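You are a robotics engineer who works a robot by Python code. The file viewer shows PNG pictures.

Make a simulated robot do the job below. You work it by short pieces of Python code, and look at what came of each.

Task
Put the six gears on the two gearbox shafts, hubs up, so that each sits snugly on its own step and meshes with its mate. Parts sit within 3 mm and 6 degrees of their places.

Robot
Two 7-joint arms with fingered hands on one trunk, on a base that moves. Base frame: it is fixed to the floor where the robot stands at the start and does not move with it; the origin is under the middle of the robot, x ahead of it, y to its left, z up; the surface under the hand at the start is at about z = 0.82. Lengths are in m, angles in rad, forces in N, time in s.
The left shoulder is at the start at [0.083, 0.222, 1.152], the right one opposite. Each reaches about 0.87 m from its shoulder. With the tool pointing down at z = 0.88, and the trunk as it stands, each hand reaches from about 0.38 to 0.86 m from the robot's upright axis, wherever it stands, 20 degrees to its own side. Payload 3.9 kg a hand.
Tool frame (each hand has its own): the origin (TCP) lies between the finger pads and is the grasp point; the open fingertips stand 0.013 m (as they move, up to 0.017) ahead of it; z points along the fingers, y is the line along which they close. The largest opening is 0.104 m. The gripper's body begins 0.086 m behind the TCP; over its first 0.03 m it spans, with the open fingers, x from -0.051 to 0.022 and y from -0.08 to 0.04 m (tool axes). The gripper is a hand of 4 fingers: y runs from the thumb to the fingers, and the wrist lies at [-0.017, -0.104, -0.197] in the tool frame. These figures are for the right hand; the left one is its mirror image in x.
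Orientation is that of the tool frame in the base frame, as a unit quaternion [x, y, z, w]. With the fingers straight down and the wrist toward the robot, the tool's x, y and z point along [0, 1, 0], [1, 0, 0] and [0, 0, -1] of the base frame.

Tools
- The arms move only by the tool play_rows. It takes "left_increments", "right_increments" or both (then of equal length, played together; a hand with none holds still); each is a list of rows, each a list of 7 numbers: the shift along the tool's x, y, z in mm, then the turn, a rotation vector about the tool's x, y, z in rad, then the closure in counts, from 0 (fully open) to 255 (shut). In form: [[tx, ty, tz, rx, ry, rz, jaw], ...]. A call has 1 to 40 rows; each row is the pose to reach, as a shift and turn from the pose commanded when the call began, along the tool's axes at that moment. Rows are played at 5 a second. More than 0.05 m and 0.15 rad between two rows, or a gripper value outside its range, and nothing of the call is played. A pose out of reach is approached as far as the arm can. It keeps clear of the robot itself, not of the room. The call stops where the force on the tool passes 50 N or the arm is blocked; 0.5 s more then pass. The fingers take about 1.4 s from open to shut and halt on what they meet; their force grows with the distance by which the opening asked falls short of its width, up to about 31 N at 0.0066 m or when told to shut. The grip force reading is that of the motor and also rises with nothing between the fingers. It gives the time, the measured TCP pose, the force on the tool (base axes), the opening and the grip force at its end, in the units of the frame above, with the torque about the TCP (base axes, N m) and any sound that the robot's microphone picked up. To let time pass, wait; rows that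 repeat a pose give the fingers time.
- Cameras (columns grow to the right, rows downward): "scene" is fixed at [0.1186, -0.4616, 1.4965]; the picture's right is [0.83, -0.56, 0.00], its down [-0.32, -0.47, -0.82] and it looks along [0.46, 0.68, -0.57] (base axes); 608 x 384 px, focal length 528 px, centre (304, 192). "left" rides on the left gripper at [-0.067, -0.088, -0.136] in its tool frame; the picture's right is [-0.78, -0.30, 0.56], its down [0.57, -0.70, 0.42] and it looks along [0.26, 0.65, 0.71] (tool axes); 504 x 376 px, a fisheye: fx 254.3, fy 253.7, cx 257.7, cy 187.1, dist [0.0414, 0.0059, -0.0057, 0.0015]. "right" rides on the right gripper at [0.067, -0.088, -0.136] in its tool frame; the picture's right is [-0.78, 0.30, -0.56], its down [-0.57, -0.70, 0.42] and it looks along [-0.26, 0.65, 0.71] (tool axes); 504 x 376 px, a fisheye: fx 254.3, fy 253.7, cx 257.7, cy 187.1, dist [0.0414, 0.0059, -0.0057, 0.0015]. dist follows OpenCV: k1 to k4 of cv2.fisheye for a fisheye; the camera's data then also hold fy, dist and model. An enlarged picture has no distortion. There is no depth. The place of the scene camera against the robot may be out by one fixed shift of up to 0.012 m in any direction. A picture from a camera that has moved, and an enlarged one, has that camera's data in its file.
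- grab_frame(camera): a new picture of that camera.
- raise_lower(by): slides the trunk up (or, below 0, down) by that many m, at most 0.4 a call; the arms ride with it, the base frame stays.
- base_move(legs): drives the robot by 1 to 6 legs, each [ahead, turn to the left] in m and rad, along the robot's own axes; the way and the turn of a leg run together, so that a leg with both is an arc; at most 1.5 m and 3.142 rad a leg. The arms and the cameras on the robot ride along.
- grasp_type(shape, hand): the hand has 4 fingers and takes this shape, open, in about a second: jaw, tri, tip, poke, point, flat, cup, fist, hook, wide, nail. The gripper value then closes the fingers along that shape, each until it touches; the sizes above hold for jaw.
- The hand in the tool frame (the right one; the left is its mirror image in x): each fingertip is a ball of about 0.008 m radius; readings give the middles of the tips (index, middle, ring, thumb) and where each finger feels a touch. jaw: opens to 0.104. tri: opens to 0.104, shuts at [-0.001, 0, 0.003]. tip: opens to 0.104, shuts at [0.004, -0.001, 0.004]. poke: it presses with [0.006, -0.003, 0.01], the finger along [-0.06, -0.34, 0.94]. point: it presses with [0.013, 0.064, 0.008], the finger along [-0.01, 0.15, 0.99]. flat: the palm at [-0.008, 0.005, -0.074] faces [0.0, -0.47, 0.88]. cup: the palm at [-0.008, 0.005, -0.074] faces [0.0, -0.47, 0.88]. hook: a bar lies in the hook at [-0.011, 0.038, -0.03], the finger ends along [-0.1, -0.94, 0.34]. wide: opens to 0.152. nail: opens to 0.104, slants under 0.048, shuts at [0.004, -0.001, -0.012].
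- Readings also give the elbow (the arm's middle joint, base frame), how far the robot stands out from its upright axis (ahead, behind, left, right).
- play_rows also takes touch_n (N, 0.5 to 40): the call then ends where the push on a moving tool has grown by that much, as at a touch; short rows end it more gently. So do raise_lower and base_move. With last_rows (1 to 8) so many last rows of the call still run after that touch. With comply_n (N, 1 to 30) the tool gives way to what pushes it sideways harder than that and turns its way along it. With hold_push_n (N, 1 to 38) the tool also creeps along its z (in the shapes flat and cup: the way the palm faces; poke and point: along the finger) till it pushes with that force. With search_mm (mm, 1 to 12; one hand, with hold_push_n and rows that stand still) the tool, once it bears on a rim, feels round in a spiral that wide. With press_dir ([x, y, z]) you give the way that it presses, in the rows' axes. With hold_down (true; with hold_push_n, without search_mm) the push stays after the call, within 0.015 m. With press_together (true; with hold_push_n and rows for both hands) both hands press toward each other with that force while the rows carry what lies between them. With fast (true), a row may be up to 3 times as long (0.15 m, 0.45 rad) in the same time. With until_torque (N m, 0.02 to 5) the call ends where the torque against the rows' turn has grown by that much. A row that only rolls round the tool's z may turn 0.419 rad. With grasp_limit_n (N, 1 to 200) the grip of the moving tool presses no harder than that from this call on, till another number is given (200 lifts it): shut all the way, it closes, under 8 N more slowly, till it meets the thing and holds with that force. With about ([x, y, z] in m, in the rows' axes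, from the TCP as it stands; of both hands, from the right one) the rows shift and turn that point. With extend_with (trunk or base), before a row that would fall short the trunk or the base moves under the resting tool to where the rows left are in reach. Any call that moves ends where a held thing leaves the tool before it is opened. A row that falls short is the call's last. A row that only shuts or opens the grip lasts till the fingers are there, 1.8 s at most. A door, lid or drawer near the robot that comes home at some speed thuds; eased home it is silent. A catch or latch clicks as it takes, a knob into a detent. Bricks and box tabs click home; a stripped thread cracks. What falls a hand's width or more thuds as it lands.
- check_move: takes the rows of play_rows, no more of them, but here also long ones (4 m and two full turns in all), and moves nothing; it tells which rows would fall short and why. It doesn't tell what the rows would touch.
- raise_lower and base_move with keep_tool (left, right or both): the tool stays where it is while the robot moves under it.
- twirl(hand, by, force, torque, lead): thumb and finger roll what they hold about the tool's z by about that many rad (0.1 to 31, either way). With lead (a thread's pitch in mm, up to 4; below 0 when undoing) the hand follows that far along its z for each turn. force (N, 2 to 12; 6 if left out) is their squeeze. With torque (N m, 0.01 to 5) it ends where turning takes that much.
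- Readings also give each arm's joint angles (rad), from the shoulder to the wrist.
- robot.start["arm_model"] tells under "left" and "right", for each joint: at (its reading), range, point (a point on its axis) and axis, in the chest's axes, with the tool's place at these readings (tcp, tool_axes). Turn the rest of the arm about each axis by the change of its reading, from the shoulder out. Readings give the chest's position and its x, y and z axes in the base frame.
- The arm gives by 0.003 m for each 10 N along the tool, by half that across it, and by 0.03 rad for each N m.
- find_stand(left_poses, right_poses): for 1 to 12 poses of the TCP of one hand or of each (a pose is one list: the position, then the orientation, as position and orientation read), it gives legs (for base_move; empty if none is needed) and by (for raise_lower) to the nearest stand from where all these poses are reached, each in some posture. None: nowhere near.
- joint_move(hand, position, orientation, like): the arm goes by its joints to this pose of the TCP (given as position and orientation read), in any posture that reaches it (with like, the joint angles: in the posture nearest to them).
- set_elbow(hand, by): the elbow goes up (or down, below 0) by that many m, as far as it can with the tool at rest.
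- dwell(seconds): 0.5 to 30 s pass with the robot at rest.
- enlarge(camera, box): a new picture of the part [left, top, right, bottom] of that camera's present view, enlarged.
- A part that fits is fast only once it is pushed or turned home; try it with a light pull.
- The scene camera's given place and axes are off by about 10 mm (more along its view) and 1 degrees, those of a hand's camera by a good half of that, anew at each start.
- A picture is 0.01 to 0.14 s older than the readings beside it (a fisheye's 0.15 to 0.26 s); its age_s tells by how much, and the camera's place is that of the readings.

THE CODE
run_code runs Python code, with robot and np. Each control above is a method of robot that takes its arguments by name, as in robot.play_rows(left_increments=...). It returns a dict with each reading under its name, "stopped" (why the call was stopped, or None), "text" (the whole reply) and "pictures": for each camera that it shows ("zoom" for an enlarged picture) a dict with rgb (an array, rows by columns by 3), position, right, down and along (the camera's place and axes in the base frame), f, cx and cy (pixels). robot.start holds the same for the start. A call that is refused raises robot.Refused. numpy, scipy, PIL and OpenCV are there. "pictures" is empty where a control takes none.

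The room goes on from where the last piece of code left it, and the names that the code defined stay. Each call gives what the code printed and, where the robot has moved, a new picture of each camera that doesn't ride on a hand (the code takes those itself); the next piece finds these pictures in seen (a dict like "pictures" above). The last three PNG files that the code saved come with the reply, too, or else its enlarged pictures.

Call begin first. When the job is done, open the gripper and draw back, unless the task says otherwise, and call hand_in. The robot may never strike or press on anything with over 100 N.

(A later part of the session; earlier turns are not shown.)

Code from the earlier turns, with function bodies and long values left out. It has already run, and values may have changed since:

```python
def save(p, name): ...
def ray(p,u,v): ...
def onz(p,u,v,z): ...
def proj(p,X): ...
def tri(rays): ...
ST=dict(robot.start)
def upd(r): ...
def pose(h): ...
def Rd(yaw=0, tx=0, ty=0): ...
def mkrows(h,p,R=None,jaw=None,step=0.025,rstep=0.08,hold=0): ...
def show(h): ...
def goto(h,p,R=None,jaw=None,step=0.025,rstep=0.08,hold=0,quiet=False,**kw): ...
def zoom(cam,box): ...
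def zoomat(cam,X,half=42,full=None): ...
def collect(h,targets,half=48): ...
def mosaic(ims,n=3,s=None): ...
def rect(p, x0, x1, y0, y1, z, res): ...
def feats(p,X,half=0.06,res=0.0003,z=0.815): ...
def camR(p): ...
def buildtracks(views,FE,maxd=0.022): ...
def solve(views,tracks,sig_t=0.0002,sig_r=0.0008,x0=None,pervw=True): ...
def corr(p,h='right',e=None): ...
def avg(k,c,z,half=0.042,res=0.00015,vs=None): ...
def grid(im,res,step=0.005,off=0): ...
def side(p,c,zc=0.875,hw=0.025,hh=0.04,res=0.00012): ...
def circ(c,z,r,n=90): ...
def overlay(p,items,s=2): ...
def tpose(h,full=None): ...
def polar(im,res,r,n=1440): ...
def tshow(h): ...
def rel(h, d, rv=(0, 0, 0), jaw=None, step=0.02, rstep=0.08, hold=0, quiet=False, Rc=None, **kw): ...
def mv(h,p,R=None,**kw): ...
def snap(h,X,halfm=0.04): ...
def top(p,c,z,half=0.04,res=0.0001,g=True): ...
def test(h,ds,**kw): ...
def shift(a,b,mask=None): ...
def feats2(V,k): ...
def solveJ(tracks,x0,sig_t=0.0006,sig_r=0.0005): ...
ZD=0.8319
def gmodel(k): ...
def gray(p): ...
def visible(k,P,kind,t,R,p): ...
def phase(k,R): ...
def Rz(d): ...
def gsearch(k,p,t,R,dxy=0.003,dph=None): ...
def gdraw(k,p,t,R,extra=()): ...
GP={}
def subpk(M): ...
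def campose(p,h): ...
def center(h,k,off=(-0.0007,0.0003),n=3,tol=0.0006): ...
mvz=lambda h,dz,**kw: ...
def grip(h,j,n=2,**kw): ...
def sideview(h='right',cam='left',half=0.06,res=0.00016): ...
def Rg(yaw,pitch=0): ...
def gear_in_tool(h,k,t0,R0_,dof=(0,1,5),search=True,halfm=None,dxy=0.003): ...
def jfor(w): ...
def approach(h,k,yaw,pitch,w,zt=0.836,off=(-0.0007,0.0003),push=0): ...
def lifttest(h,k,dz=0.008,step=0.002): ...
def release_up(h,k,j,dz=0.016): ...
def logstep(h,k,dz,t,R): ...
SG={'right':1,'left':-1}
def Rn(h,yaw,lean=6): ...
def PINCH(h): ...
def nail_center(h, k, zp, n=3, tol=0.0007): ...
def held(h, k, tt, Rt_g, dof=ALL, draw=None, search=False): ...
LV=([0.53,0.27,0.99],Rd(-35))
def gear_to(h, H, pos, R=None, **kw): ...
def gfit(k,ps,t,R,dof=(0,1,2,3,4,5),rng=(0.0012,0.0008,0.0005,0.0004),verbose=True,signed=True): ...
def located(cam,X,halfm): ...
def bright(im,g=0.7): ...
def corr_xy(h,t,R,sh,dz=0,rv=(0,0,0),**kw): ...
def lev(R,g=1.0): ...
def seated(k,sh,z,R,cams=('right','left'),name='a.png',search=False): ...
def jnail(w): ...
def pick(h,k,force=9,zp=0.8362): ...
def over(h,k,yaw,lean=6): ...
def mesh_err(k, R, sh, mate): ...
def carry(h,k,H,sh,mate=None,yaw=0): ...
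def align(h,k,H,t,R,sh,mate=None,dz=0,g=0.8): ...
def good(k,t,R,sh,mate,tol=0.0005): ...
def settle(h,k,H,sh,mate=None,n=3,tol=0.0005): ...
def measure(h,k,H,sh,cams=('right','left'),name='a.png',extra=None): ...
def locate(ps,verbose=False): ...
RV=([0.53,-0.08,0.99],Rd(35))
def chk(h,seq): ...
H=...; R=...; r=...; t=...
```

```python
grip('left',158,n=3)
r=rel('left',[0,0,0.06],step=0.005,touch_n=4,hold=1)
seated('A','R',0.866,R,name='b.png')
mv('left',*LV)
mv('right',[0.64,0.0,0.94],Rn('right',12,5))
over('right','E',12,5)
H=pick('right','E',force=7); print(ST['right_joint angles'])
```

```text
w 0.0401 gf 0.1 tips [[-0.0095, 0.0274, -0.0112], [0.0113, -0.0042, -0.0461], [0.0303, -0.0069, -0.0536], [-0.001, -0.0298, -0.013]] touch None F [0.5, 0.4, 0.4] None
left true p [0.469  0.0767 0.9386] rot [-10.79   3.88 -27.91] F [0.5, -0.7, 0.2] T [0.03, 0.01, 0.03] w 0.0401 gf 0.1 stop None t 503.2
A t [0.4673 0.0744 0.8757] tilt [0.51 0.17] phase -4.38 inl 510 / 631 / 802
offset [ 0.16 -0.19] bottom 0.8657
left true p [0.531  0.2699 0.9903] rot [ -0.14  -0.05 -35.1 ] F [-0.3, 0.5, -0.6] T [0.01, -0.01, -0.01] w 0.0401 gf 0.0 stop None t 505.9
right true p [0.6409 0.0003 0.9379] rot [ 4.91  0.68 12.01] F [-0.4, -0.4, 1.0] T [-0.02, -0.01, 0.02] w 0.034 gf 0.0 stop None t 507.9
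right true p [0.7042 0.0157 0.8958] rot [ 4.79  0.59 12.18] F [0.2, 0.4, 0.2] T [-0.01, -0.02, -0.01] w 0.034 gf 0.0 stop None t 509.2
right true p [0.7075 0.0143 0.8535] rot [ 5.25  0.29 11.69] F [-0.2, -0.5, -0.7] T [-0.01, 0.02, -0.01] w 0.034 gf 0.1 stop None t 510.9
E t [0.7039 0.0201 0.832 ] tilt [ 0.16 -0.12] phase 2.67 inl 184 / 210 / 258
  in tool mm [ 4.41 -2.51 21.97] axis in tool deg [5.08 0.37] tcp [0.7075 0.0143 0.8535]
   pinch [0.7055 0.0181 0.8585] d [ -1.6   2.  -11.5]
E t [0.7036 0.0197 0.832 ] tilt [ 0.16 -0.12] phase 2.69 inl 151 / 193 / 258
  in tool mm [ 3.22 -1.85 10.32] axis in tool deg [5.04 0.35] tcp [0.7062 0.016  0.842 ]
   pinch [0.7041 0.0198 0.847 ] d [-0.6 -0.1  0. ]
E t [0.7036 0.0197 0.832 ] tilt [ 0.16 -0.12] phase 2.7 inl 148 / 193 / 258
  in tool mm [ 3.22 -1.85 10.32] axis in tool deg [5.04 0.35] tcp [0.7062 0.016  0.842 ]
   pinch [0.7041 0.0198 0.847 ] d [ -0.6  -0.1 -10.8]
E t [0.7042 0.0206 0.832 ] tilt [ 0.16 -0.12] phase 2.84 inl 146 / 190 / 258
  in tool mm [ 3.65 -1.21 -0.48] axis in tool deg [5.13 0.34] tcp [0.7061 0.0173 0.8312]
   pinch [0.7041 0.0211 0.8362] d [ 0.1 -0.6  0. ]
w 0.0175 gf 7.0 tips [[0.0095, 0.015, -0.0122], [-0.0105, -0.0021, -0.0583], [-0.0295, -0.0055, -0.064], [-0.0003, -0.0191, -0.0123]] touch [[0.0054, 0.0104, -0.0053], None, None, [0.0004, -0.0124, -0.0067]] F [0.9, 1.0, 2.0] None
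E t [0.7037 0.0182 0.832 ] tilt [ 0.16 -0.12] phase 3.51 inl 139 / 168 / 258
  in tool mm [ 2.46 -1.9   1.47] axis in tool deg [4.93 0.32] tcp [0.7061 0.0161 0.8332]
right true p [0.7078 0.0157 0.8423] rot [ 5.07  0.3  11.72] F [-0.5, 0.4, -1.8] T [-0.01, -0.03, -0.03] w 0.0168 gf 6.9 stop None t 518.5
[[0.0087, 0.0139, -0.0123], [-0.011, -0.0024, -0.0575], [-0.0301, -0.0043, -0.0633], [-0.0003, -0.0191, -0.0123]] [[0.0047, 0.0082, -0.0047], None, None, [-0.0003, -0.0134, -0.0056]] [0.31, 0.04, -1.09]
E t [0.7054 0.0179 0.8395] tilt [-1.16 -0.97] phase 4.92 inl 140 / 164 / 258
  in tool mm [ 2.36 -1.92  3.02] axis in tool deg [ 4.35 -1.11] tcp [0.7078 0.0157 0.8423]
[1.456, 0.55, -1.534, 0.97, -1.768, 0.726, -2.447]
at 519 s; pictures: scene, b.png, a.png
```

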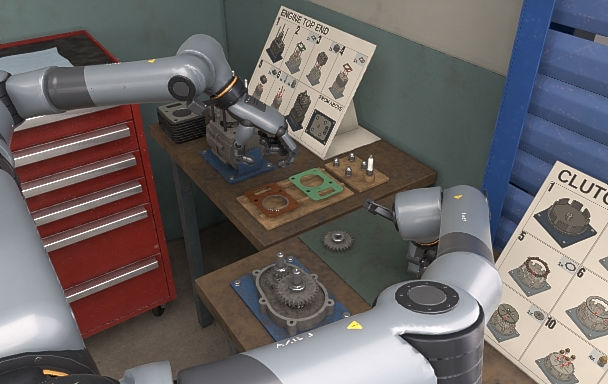

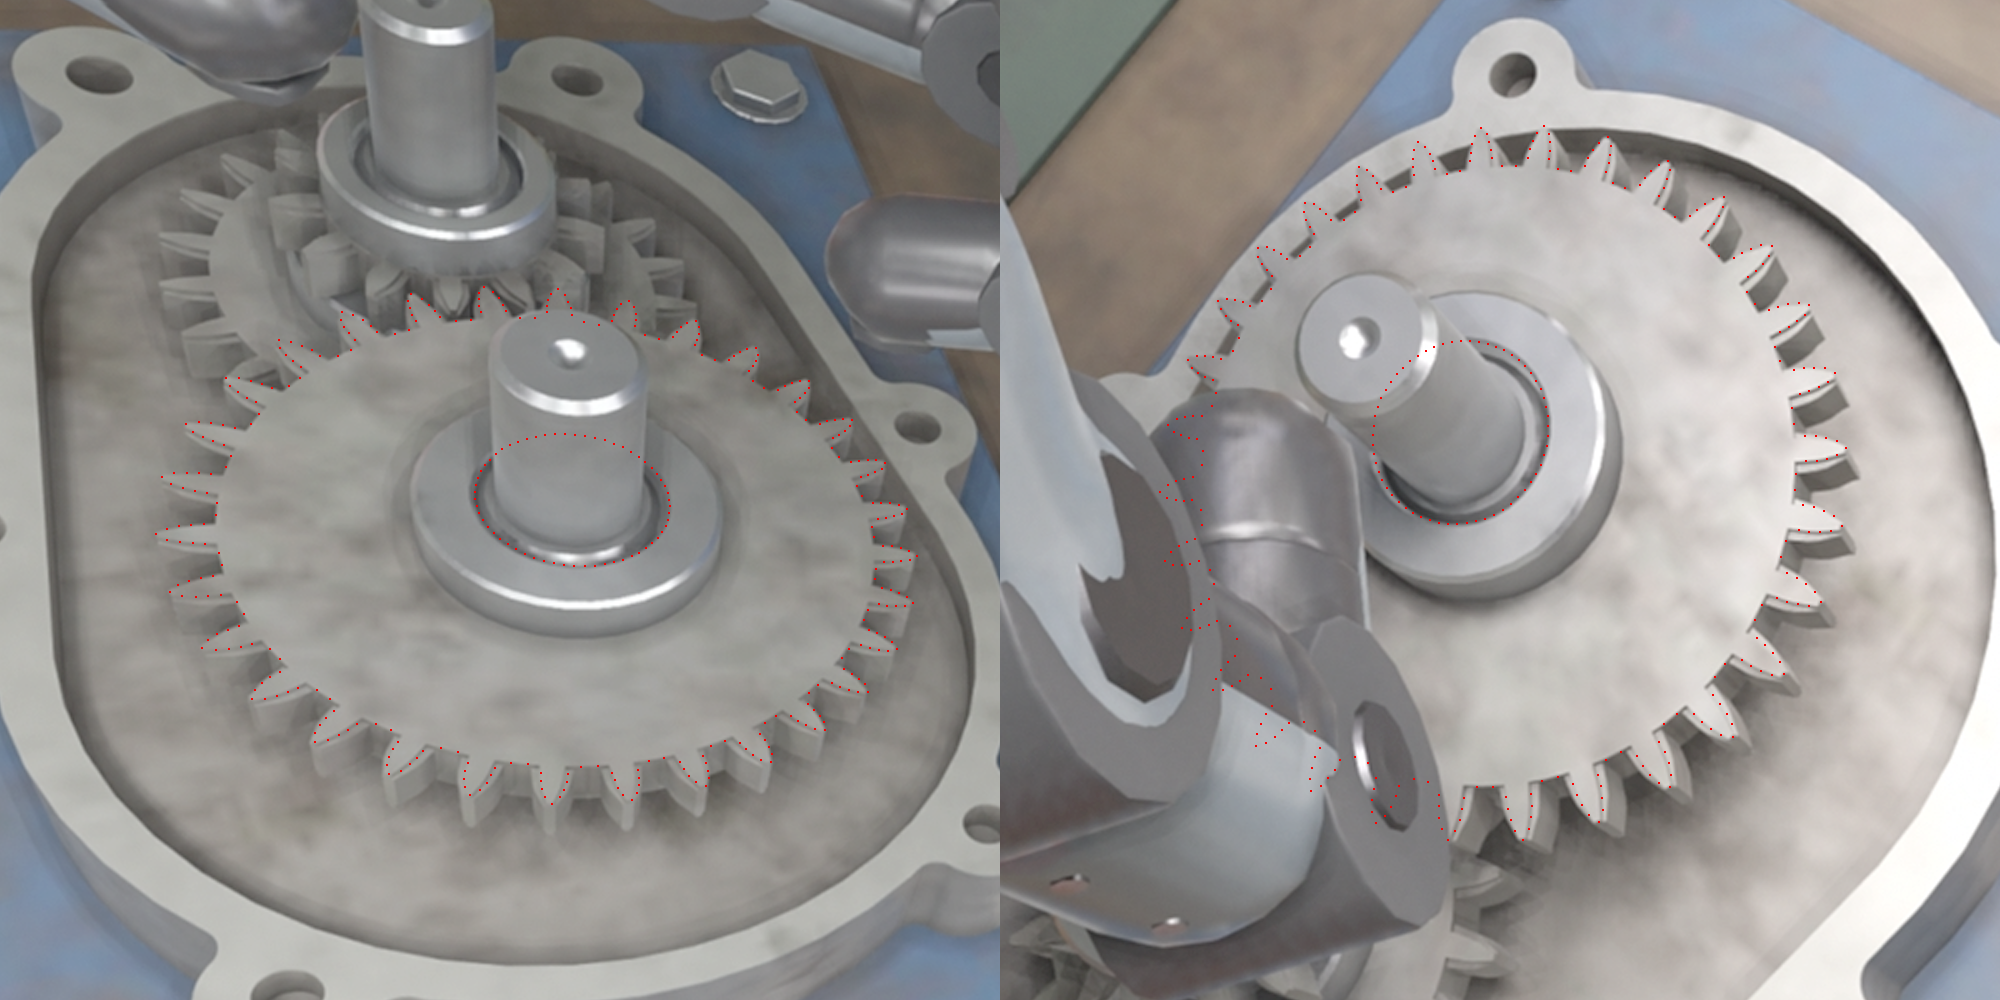

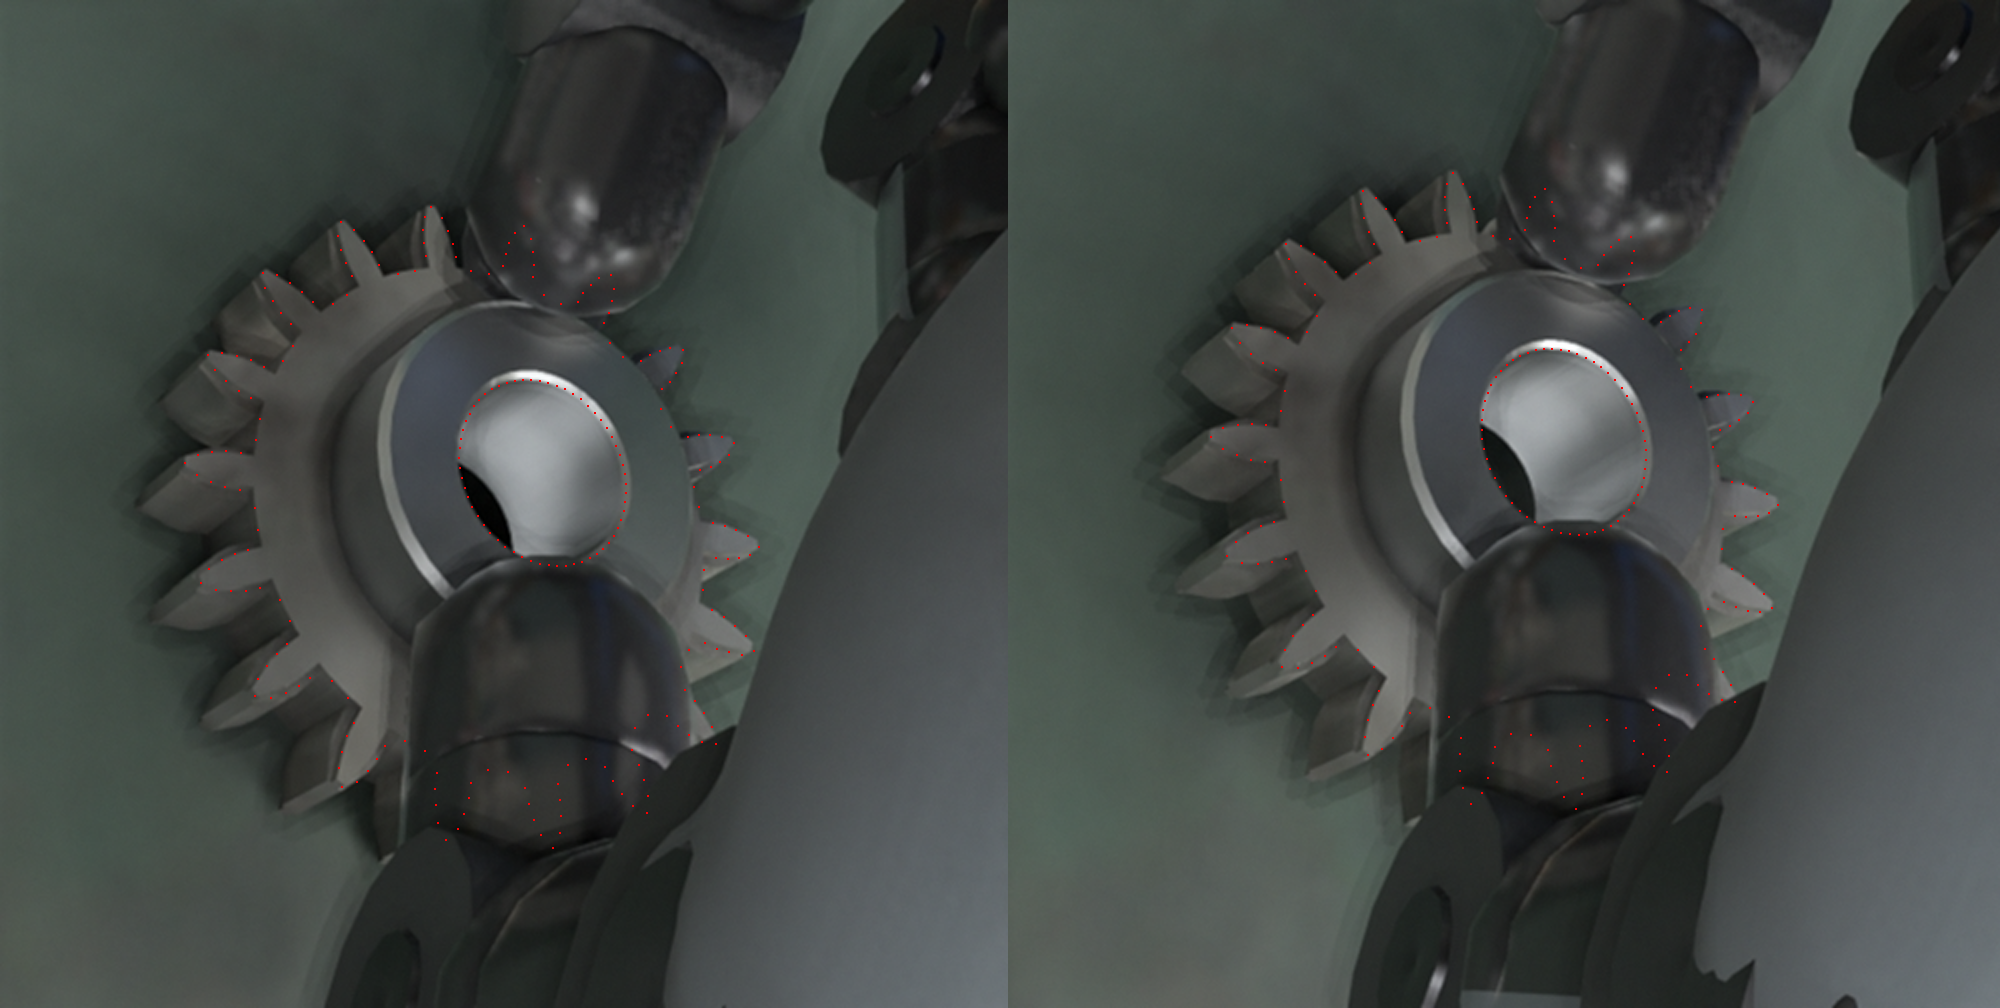

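```python
H=carry('right','E',H,'L',None,yaw=18)
H,t,R=measure('right','E',H,'L'); good('E',t,R,'L',None)
align('right','E',H,t,R,'L',None,0.9255-t[2])
H,t,R=settle('right','E',H,'L',n=4,tol=0.0004); tshow('right')
```

```text
right true p [0.7061 0.0166 0.8864] rot [ 5.19  0.36 11.68] F [0.1, -0.5, -1.5] T [0.0, -0.01, 0.01] w 0.0168 gf 6.5 stop None t 520.1
right true p [0.5538 0.1206 0.9387] rot [ 5.23  0.78 29.72] F [0.8, -0.2, -1.1] T [-0.02, 0.01, 0.02] w 0.0168 gf 6.7 stop None t 524.5
right true p [0.4698 0.1243 0.9367] rot [ 5.01  1.24 29.69] F [-0.5, -0.3, -1.2] T [0.0, -0.01, -0.03] w 0.0168 gf 7.1 stop None t 526.8
E t [0.4668 0.1257 0.9338] tilt [-1.51 -1.96] phase 3.23 inl 111 / 133 / 258
  in tool mm [ 2.45 -1.93  3.06] axis in tool deg [ 4.14 -2.2 ] tcp [0.4698 0.1243 0.9367]
E t [0.4677 0.125  0.9349] tilt [-1.36 -1.34] phase 3.27 inl 298 / 375 / 516
bottom z 0.9249 offset mm [0.76 1.25] hubtop offset [0.34 0.83] in tool [ 2.88 -2.41  2.39] [ 4.6 -1.8] [np.int64(296), np.int64(295), np.int64(294), np.int64(294), np.int64(227)]
off 1.43 tilt 1.91 mesh 0.00
E t [0.4667 0.1236 0.9253] tilt [ 0.06 -0.44] phase 3.32 inl 280 / 370 / 516
bottom z 0.9153 offset mm [-0.56 -0.29] hubtop offset [-0.54 -0.43] in tool [ 2.61 -2.23  2.55] [ 4.2 -1.8] [np.int64(281), np.int64(282), np.int64(284), np.int64(281), np.int64(282)]
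off 0.63 tilt 0.44 mesh 0.00
E t [0.4667 0.1238 0.9251] tilt [-0.12 -0.49] phase 3.31 inl 280 / 365 / 516
bottom z 0.9151 offset mm [-0.44 -0.07] hubtop offset [-0.48 -0.23] in tool [ 2.64 -2.3   2.44] [ 4.3 -2. ] [np.int64(282), np.int64(280), np.int64(283), np.int64(280), np.int64(282)]
off 0.45 tilt 0.50 mesh 0.00
E t [0.4668 0.124  0.9242] tilt [0.6  0.98] phase 2.37 inl 286 / 366 / 516
bottom z 0.9142 offset mm [-0.47 -0.16] hubtop offset [-0.29  0.15] in tool [ 2.82 -2.11  2.71] [ 4.5 -0.8] [np.int64(288), np.int64(286), np.int64(287), np.int64(174), np.int64(288)]
off 0.48 tilt 1.15 mesh 0.00
E t [0.4674 0.1244 0.925 ] tilt [0.37 0.02] phase 2.35 inl 278 / 362 / 516
bottom z 0.9150 offset mm [0.11 0.42] hubtop offset [0.22 0.43] in tool [ 2.78 -2.1   2.59] [ 4.3 -0.8] [np.int64(285), np.int64(282), np.int64(285), np.int64(284), np.int64(280)]
off 0.44 tilt 0.37 mesh 0.00
right true p [0.4697 0.124  0.927 ] rot [ 4.05  2.24 29.62] F [0.6, 0.3, -0.9] T [0.0, 0.01, -0.01] w 0.0168 gf 6.7 stop None t 530.2
at 530 s; pictures: scene, a.png
```

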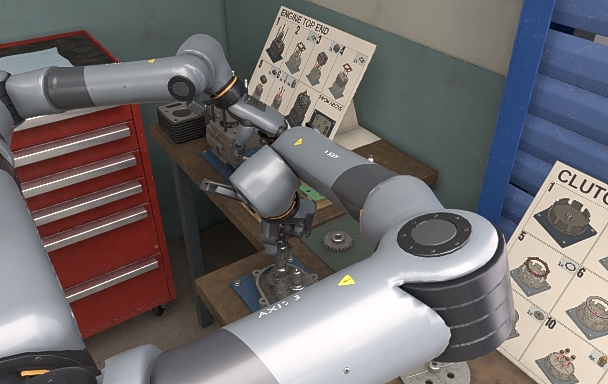

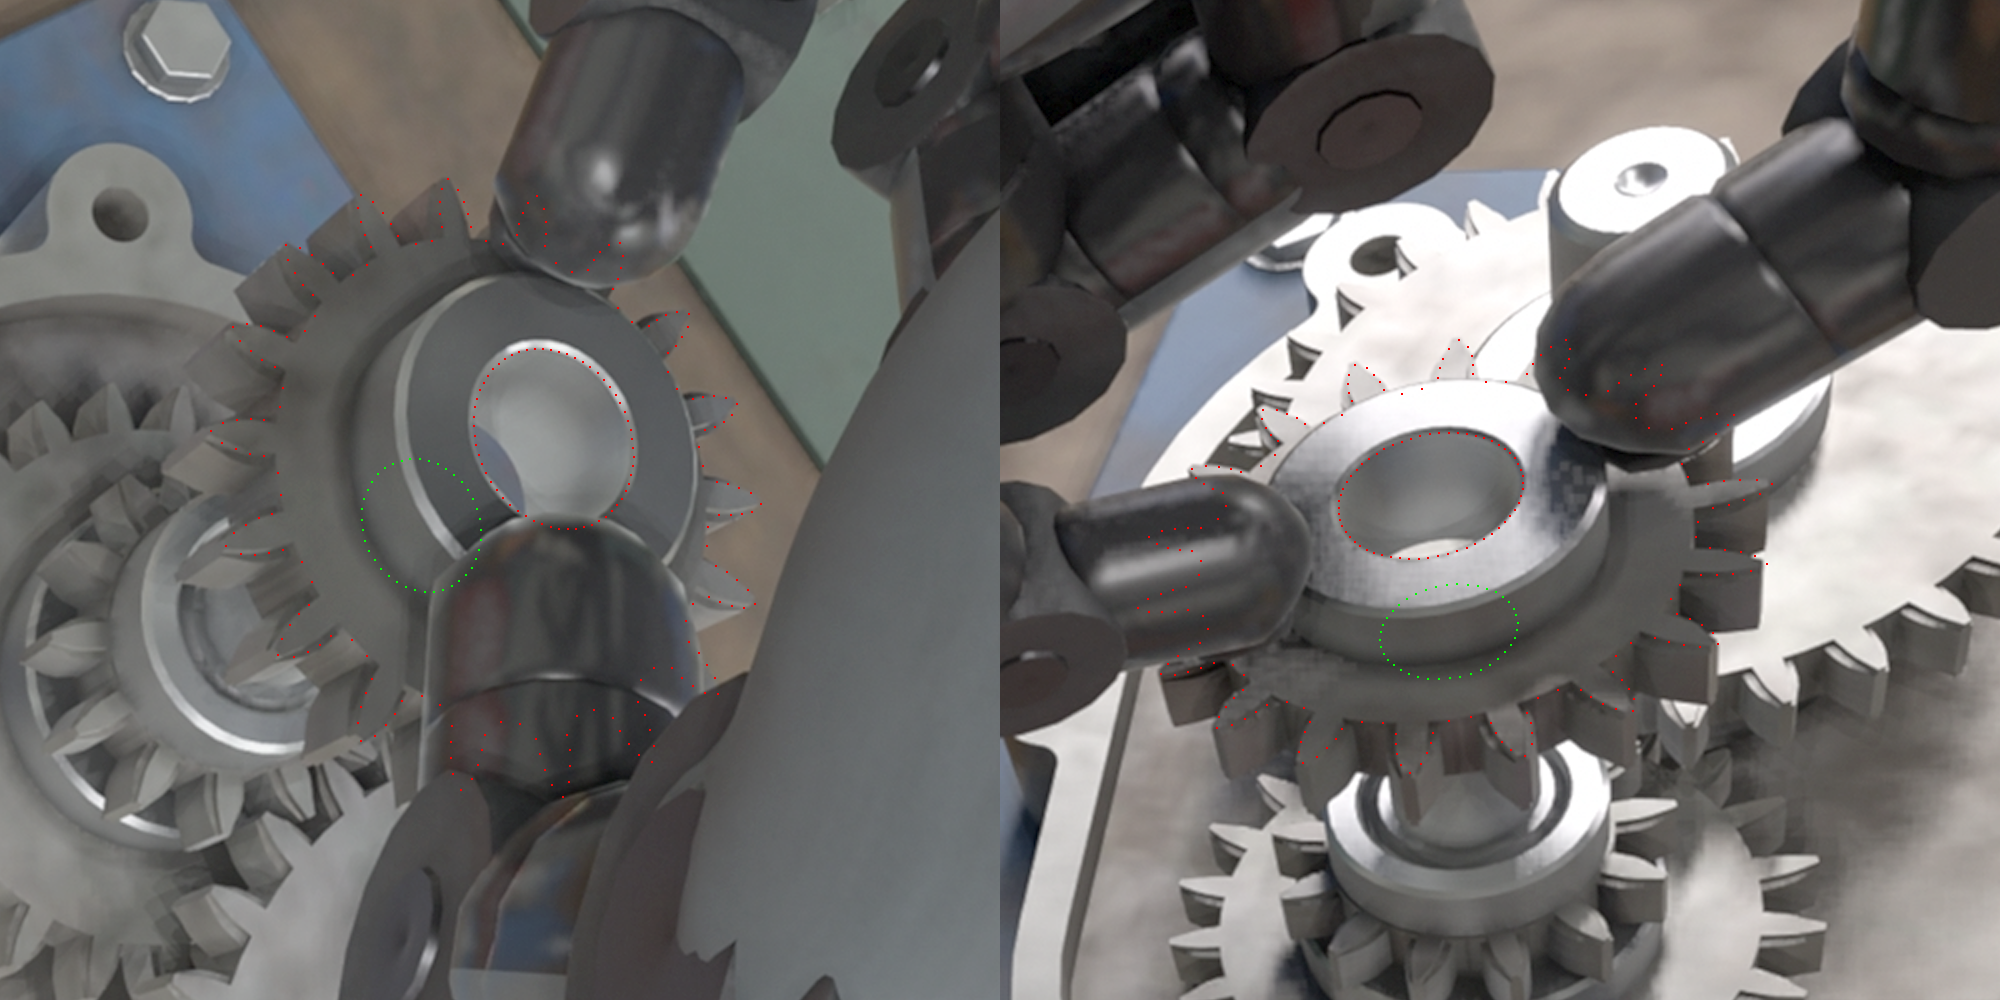

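```python
r=rel('right',[0,-0.0002,-0.010],step=0.001,touch_n=2.5,hold=1); print(r.get('right_touch'))
H,t,R=measure('right','E',H,'L')
if not r['stopped'] and t[2]<0.918:
    r=rel('right',[0,0,0.890-t[2]],step=0.0015,touch_n=3); print(r.get('right_touch'))
    H,t,R=measure('right','E',H,'L')
```

```text
right true p [0.4697 0.1228 0.9181] rot [ 3.95  2.27 29.55] F [-1.1, 0.0, -0.6] T [-0.02, -0.05, -0.03] w 0.0169 gf 6.6 stop None t 532.8
[[0.006, 0.0093, -0.0056], None, None, [-0.0005, -0.0135, -0.0053]]
E t [0.4673 0.1242 0.9155] tilt [ 1.48 -0.09] phase 2.24 inl 277 / 364 / 516
bottom z 0.9055 offset mm [-0.17  0.26] hubtop offset [0.29 0.23] in tool [ 2.99 -2.11  2.65] [3.5 0.1] [np.int64(275), np.int64(267), np.int64(273), np.int64(274), np.int64(271)]
right true p [0.4691 0.1218 0.8951] rot [ 3.95  2.33 29.63] F [-1.2, -0.5, -0.4] T [0.01, -0.02, 0.01] w 0.0169 gf 7.1 stop stopped in row 18 (right hand): the force on the tool changed by as much as was asked; the commanded pose now lies on the row's line, as far along as the tool got t 536.9
[[0.0059, 0.0103, -0.0046], None, None, [0.0003, -0.014, -0.0053]]
E t [0.4672 0.1243 0.8929] tilt [0.64 0.47] phase 4.27 inl 269 / 343 / 516
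bottom z 0.8829 offset mm [-0.13  0.25] hubtop offset [0.07 0.4 ] in tool [ 3.13 -2.17  2.65] [ 4.5 -0.4] [np.int64(271), np.int64(269), np.int64(274), np.int64(271), np.int64(269)]
at 537 s; pictures: scene, a.png
```

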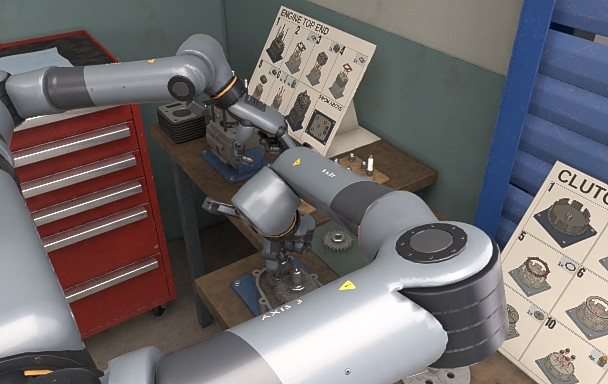

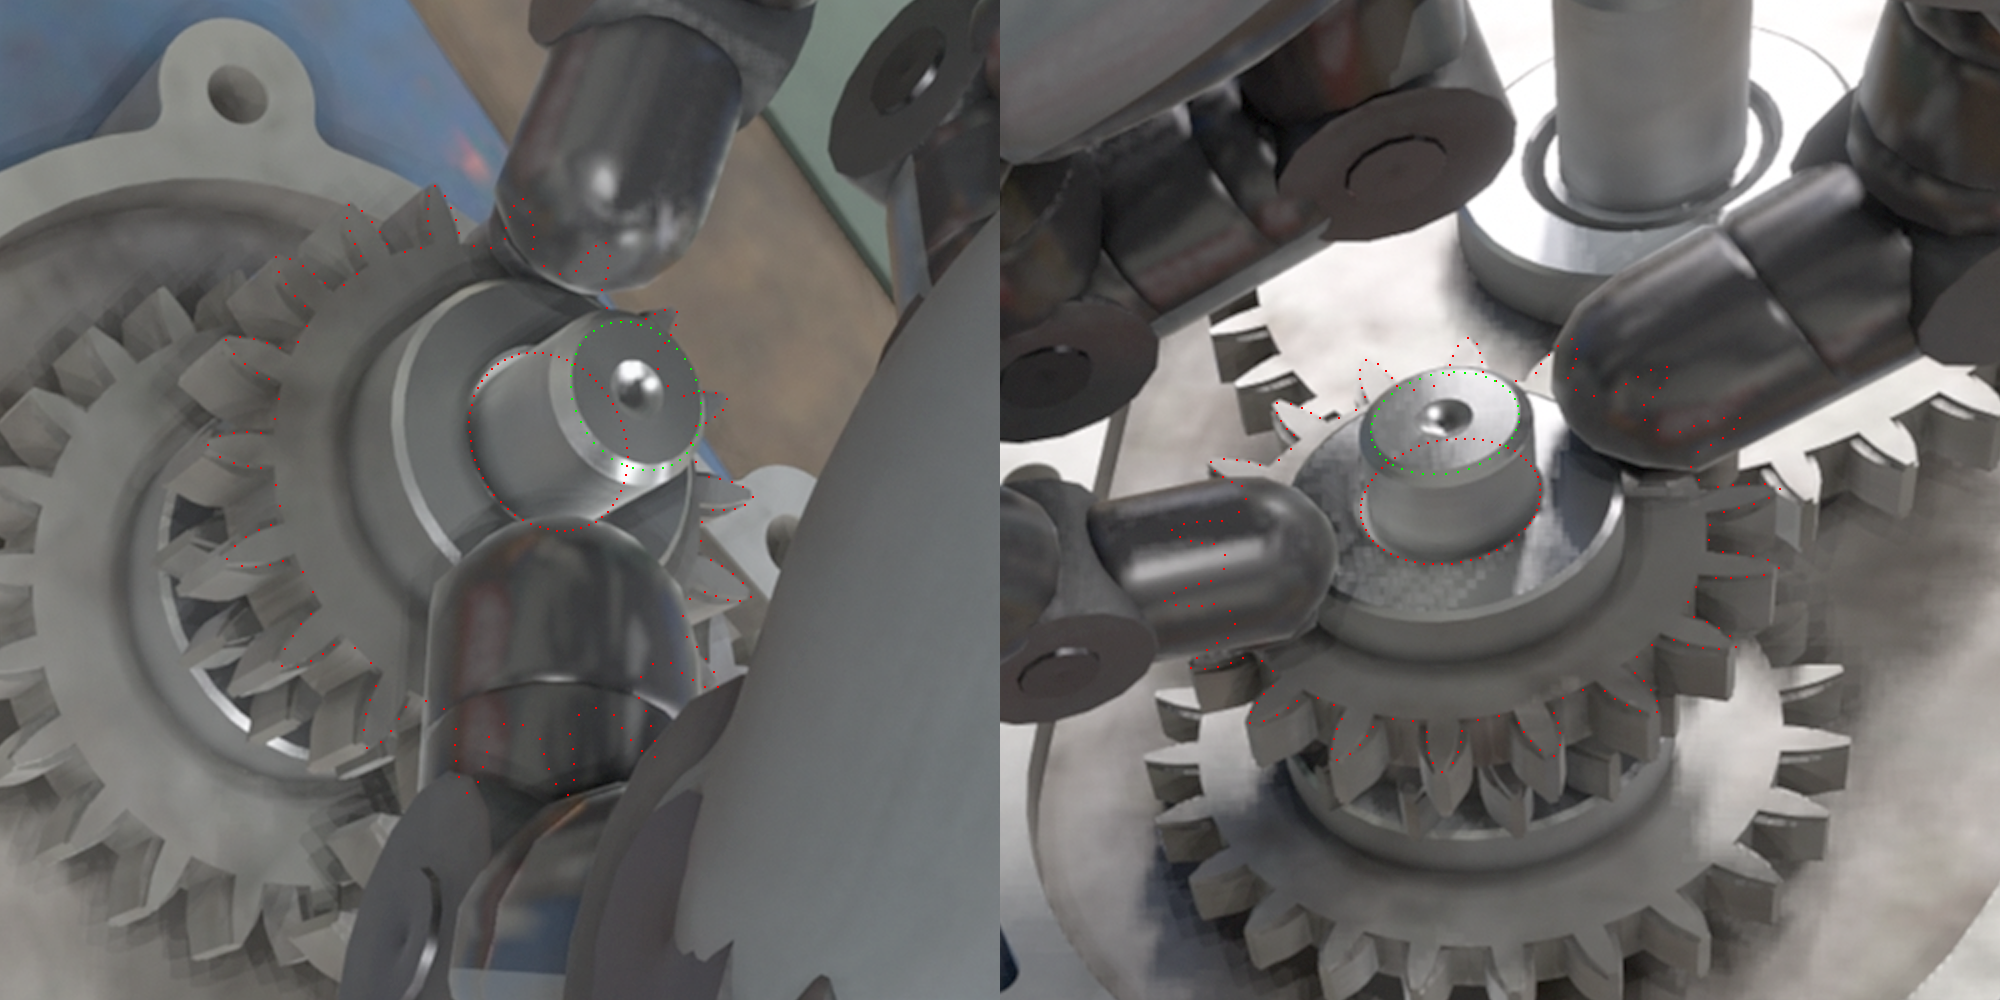

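```python
grip('right',jnail(0.033),n=3)
r=rel('right',[0,0,0.05],step=0.005,touch_n=4,hold=1)
seated('E','L',0.883,R,name='b.png')
mv('right',*RV)
over('left','B',-22,5)
H=pick('left','B',force=11); print(ST['left_joint angles'])
r=upd(robot.dwell(seconds=4)); H=held('left','B',*H); print(ST['left_mean force'])
```

```text
w 0.0329 gf 0.0 tips [[0.0091, 0.0232, -0.0107], [-0.0111, -0.0028, -0.0454], [-0.0301, -0.0068, -0.0541], [0.0003, -0.0258, -0.013]] touch None F [-0.7, -1.0, -0.2] None
right true p [0.4719 0.1228 0.9453] rot [ 4.02  2.18 29.69] F [0.0, -0.8, 0.3] T [0.0, 0.0, -0.01] w 0.0329 gf 0.1 stop None t 540.8
E t [0.4673 0.1242 0.8928] tilt [-0.37  0.02] phase 4.97 inl 362 / 425 / 516
offset [0.11 0.17] bottom 0.8828
right true p [ 0.5291 -0.0803  0.9883] rot [ 0.43  0.01 35.16] F [0.1, 0.1, 0.1] T [-0.01, 0.02, 0.0] w 0.0329 gf 0.1 stop None t 543.5
left true p [0.6327 0.1775 0.8961] rot [ -4.96   0.98 -21.7 ] F [-0.1, 0.7, -0.2] T [-0.01, 0.0, -0.02] w 0.0368 gf 0.1 stop None t 545.9
left true p [0.6352 0.1781 0.8511] rot [ -5.     1.1  -22.21] F [0.2, -1.0, 0.0] T [-0.06, -0.02, -0.02] w 0.0368 gf 0.1 stop None t 547.4
B t [0.6308 0.1752 0.832 ] tilt [0.19 0.22] phase -5.36 inl 141 / 222 / 346
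  in tool mm [-2.63 -3.   19.49] axis in tool deg [-4.8  -0.02] tcp [0.6352 0.1781 0.8511]
   pinch [0.6326 0.1747 0.8561] d [-1.8  0.5 -9.1]
B t [0.6305 0.1746 0.832 ] tilt [0.18 0.23] phase -5.48 inl 189 / 236 / 346
  in tool mm [-2.82 -0.8  10.94] axis in tool deg [-4.71 -0.16] tcp [0.6327 0.1778 0.8426]
   pinch [0.6301 0.1744 0.8476] d [ 0.5  0.3 -0.6]
B t [0.6305 0.1746 0.832 ] tilt [0.2  0.21] phase -5.49 inl 187 / 236 / 346
  in tool mm [-2.82 -0.8  10.94] axis in tool deg [-4.72 -0.15] tcp [0.6327 0.1778 0.8426]
   pinch [0.6301 0.1744 0.8476] d [  0.5   0.3 -11.4]
B t [0.6308 0.1746 0.832 ] tilt [0.2  0.21] phase -5.36 inl 126 / 195 / 346
  in tool mm [-4.75 -1.94 -1.01] axis in tool deg [-4.81 -0.07] tcp [0.6343 0.1782 0.8305]
   pinch [0.6316 0.1748 0.8355] d [-0.9 -0.2  0.7]
B t [0.6285 0.1746 0.832 ] tilt [0.2  0.22] phase -5.18 inl 156 / 212 / 346
  in tool mm [-4.57 -0.48  0.66] axis in tool deg [-4.86 -0.05] tcp [0.6307 0.1787 0.8322]
   pinch [0.628  0.1753 0.8372] d [ 0.5 -0.7 -1. ]
w 0.0203 gf 5.6 tips [[-0.0093, 0.0155, -0.0114], [0.0106, -0.003, -0.0517], [0.0291, -0.0058, -0.0585], [0.0001, -0.0198, -0.0127]] touch [[-0.0072, 0.011, -0.0062], None, None, [0.0003, -0.0137, -0.0074]] F [-0.2, 0.1, 3.2] None
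B t [0.6308 0.1743 0.832 ] tilt [0.19 0.22] phase -5.22 inl 143 / 195 / 346
  in tool mm [-3.15 -1.31  0.97] axis in tool deg [-4.7   0.07] tcp [0.6332 0.1768 0.8327]
left true p [0.6347 0.1774 0.8411] rot [ -4.93   1.08 -22.3 ] F [0.0, -0.3, -2.5] T [0.03, 0.0, 0.02] w 0.0178 gf 5.7 stop None t 556.3
[[-0.009, 0.0153, -0.0112], [0.0113, -0.002, -0.0559], [0.0304, -0.0051, -0.0628], [-0.0002, -0.019, -0.0125]] [[-0.0024, 0.0112, -0.0043], None, None, [-0.0001, -0.0139, -0.0048]] [-0.15, 0.29, -1.76]
B t [0.6328 0.1756 0.836 ] tilt [-3.85 -6.17] phase 3.46 inl 170 / 195 / 346
  in tool mm [-1.85 -1.    5.33] axis in tool deg [-12.11  -1.32] tcp [0.6347 0.1774 0.8411]
[0.653, 0.948, -0.738, 1.792, 0.934, -1.005, 0.475]
B t [0.6329 0.1756 0.8358] tilt [-3.84 -5.97] phase 3.44 inl 175 / 199 / 346
  in tool mm [-1.8  -0.99  5.38] axis in tool deg [-11.93  -1.39] tcp [0.6347 0.1773 0.841 ]
[0.22, 0.02, -1.72]
at 560 s; pictures: scene, b.png, a.png
```

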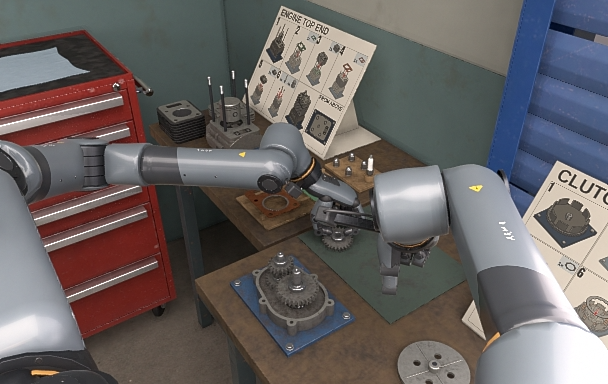

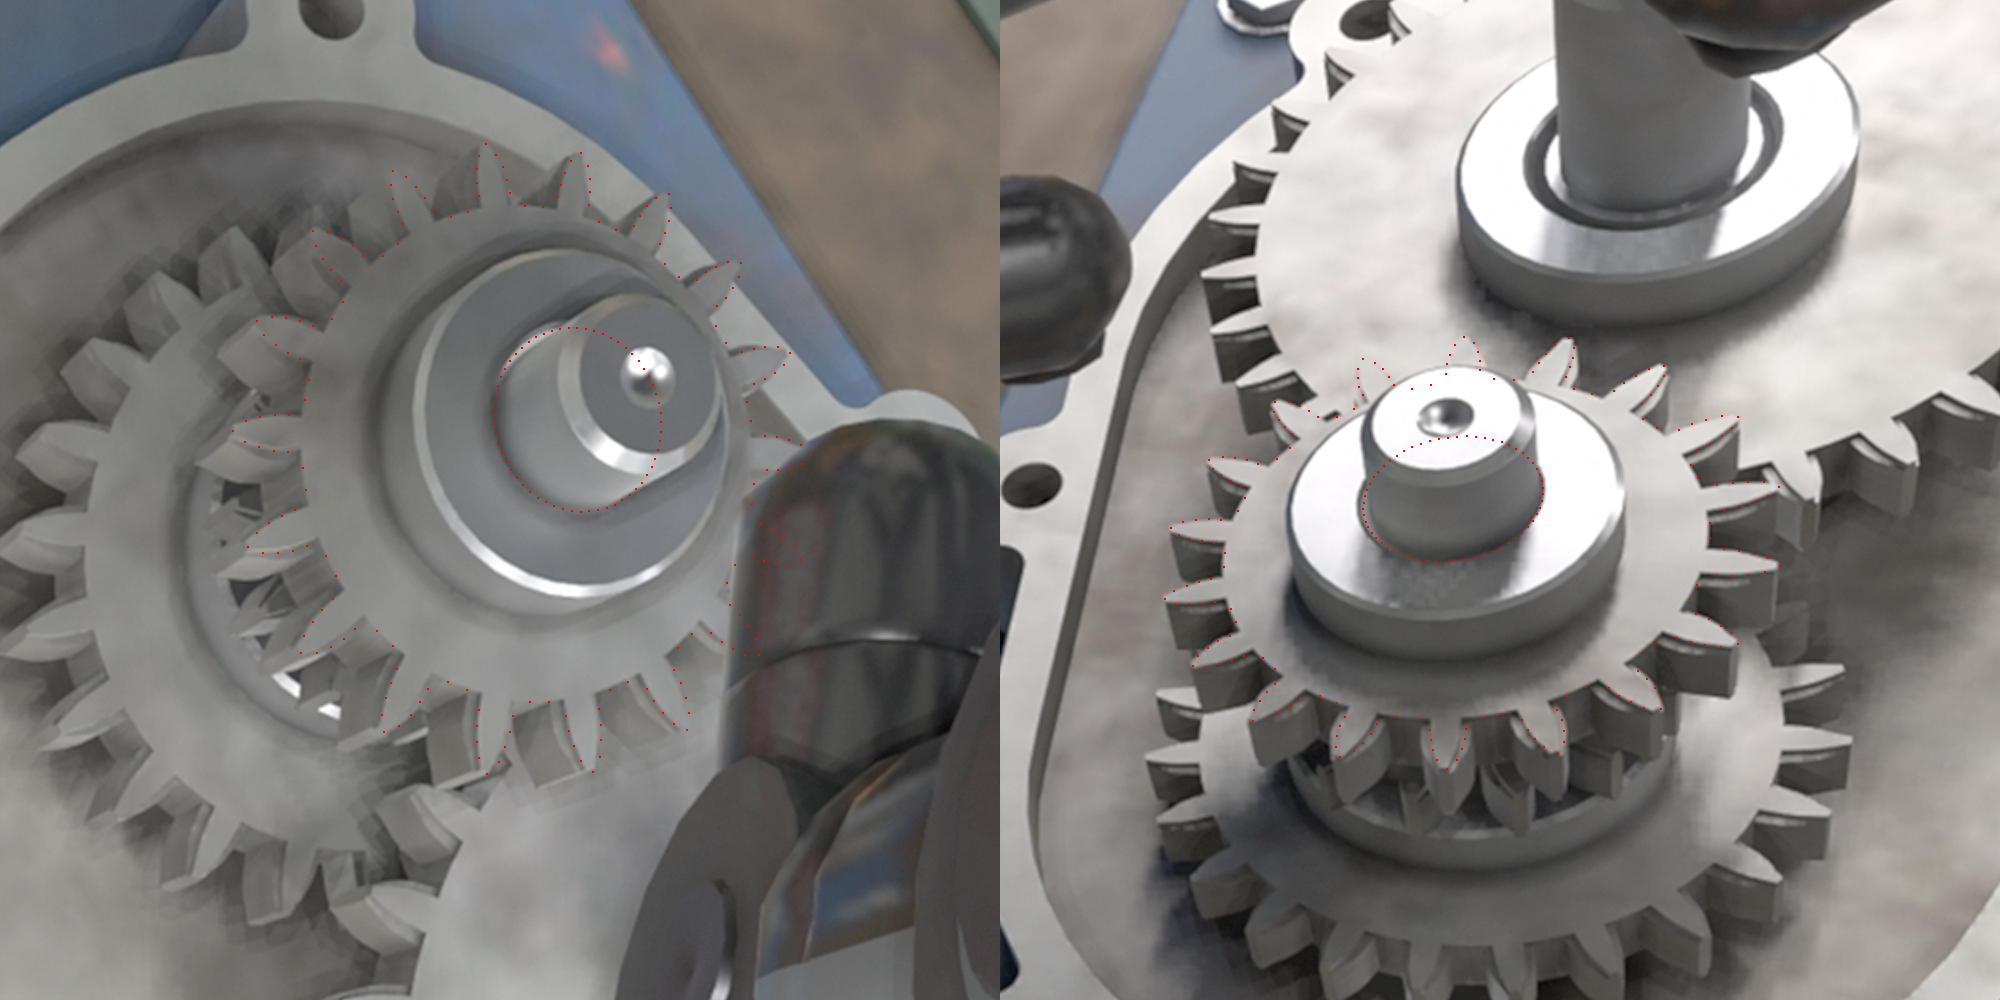

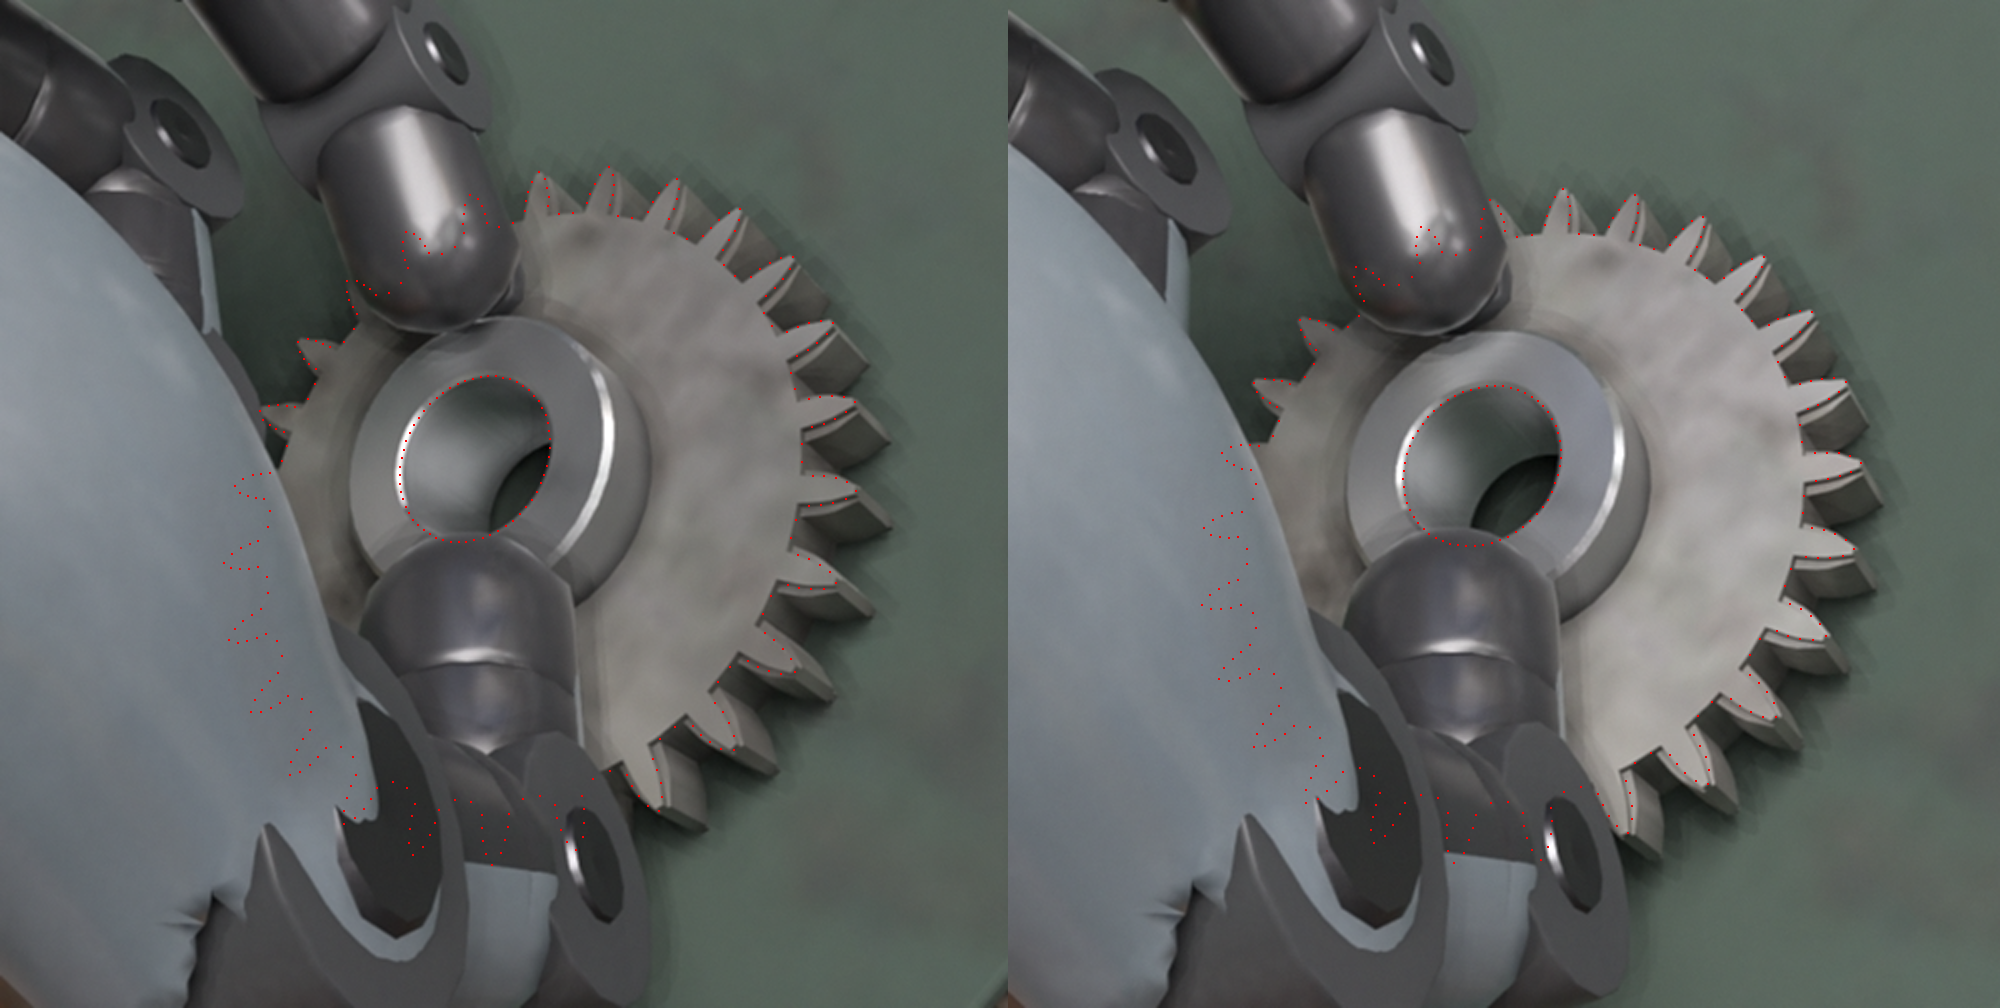

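```python
r=rel('left',[0,0,-0.008],step=0.001,touch_n=3.5)
grip('left',jnail(0.036),n=3)
rel('left',[0,0,0.018],step=0.005,hold=2,quiet=True)
p,t,R,pt,Rt=gear_in_tool('left','B',[0.632,0.175,ZD],Rz(3.4),dxy=0.004); GP['B']=(t,R)
def PINCH(h): return np.array([0.0053*SG[h],-0.0015,-0.0046])
over('left','B',-22,7)
H=pick('left','B',force=10,zp=0.8372)
r=upd(robot.dwell(seconds=4)); H=held('left','B',*H); print(ST['left_mean force'],ST['left_grasp_force'])
```

```text
left true p [0.6335 0.1782 0.8352] rot [ -4.98   1.09 -22.35] F [0.4, 0.8, 0.9] T [0.05, -0.01, -0.04] w 0.0183 gf 9.1 stop stopped in row 8 (left hand): the force on the tool changed by as much as was asked; the commanded pose now lies on the row's line, as far along as the tool got t 562.8
w 0.0361 gf 0.0 tips [[-0.009, 0.0249, -0.0113], [0.0114, -0.0026, -0.0464], [0.0299, -0.0064, -0.0547], [0.0003, -0.0284, -0.0136]] touch None F [0.2, -0.2, -0.2] None
B t [0.6298 0.1749 0.8319] tilt [0. 0.] phase 3.36 inl 161 / 244 / 346
  in tool mm [-1.43 -2.67 20.84] axis in tool deg [-5.07  0.01] tcp [0.6335 0.1769 0.8525]
left true p [0.6327 0.1794 0.853 ] rot [ -6.52   1.13 -21.72] F [0.4, 0.3, 0.4] T [-0.02, 0.0, 0.02] w 0.0361 gf 0.1 stop None t 566.3
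B t [0.6305 0.1758 0.8319] tilt [0. 0.] phase 3.12 inl 188 / 264 / 346
  in tool mm [-1.75 -0.81 21.45] axis in tool deg [-6.57  0.12] tcp [0.6327 0.1794 0.853 ]
   pinch [0.6296 0.1755 0.8582] d [  0.9   0.2 -11.2]
B t [0.63   0.1763 0.8319] tilt [0. 0.] phase 3.49 inl 145 / 220 / 346
  in tool mm [-3.89 -1.94 10.14] axis in tool deg [-6.55 -0.01] tcp [0.6337 0.1803 0.8415]
   pinch [0.6305 0.1764 0.8467] d [-0.5 -0.1  0.3]
B t [0.63   0.1763 0.8319] tilt [0. 0.] phase 3.49 inl 148 / 222 / 346
  in tool mm [-3.9  -1.96 10.14] axis in tool deg [-6.55 -0.01] tcp [0.6337 0.1803 0.8415]
   pinch [0.6305 0.1764 0.8467] d [-0.5 -0.1 -9.5]
B t [0.6293 0.1763 0.8319] tilt [0. 0.] phase 3.89 inl 105 / 181 / 346
  in tool mm [-4.98 -2.5   0.11] axis in tool deg [-6.58 -0.05] tcp [0.6335 0.18   0.8314]
   pinch [0.6303 0.1762 0.8366] d [-1.   0.2  0.6]
B t [0.6299 0.1755 0.8319] tilt [0. 0.] phase 3.7 inl 147 / 202 / 346
  in tool mm [-3.58 -0.4   1.74] axis in tool deg [-6.57  0.13] tcp [0.6317 0.1789 0.8332]
   pinch [0.6285 0.175  0.8384] d [ 1.4  0.5 -1.2]
w 0.018 gf 9.7 tips [[-0.0094, 0.015, -0.0107], [0.0105, -0.0027, -0.0564], [0.0306, -0.0051, -0.0644], [-0.0004, -0.0198, -0.0119]] touch [[-0.0046, 0.0117, -0.0055], None, None, [-0.0008, -0.0143, -0.0051]] F [0.7, -0.6, 2.3] None
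B t [0.6298 0.1759 0.8319] tilt [0. 0.] phase 3.37 inl 127 / 206 / 346
  in tool mm [-4.42 -1.98  2.01] axis in tool deg [-6.71  0.06] tcp [0.6333 0.1794 0.8334]
left true p [0.6332 0.1804 0.8416] rot [ -6.61   1.08 -21.76] F [-0.4, -0.6, -1.5] T [0.0, 0.03, 0.02] w 0.0176 gf 4.5 stop None t 575.6
[[-0.0094, 0.015, -0.0107], [0.0109, -0.0028, -0.0553], [0.0298, -0.0053, -0.0626], [0.0, -0.0195, -0.0124]] [[-0.0035, 0.0095, -0.0041], None, None, [-0.0016, -0.0152, -0.0028]] [-0.21, -0.07, -2.25]
B t [0.6305 0.1775 0.8375] tilt [-4.28 -3.44] phase 3.63 inl 180 / 200 / 346
  in tool mm [-3.16 -1.49  4.51] axis in tool deg [-11.36  -2.52] tcp [0.6332 0.1804 0.8416]
B t [0.6305 0.1775 0.8375] tilt [-4.27 -3.32] phase 3.62 inl 179 / 199 / 346
  in tool mm [-3.19 -1.49  4.48] axis in tool deg [-11.25  -2.55] tcp [0.6332 0.1804 0.8415]
[-0.01, 0.05, -1.76] 4.5
at 580 s; pictures: scene, a.png
```

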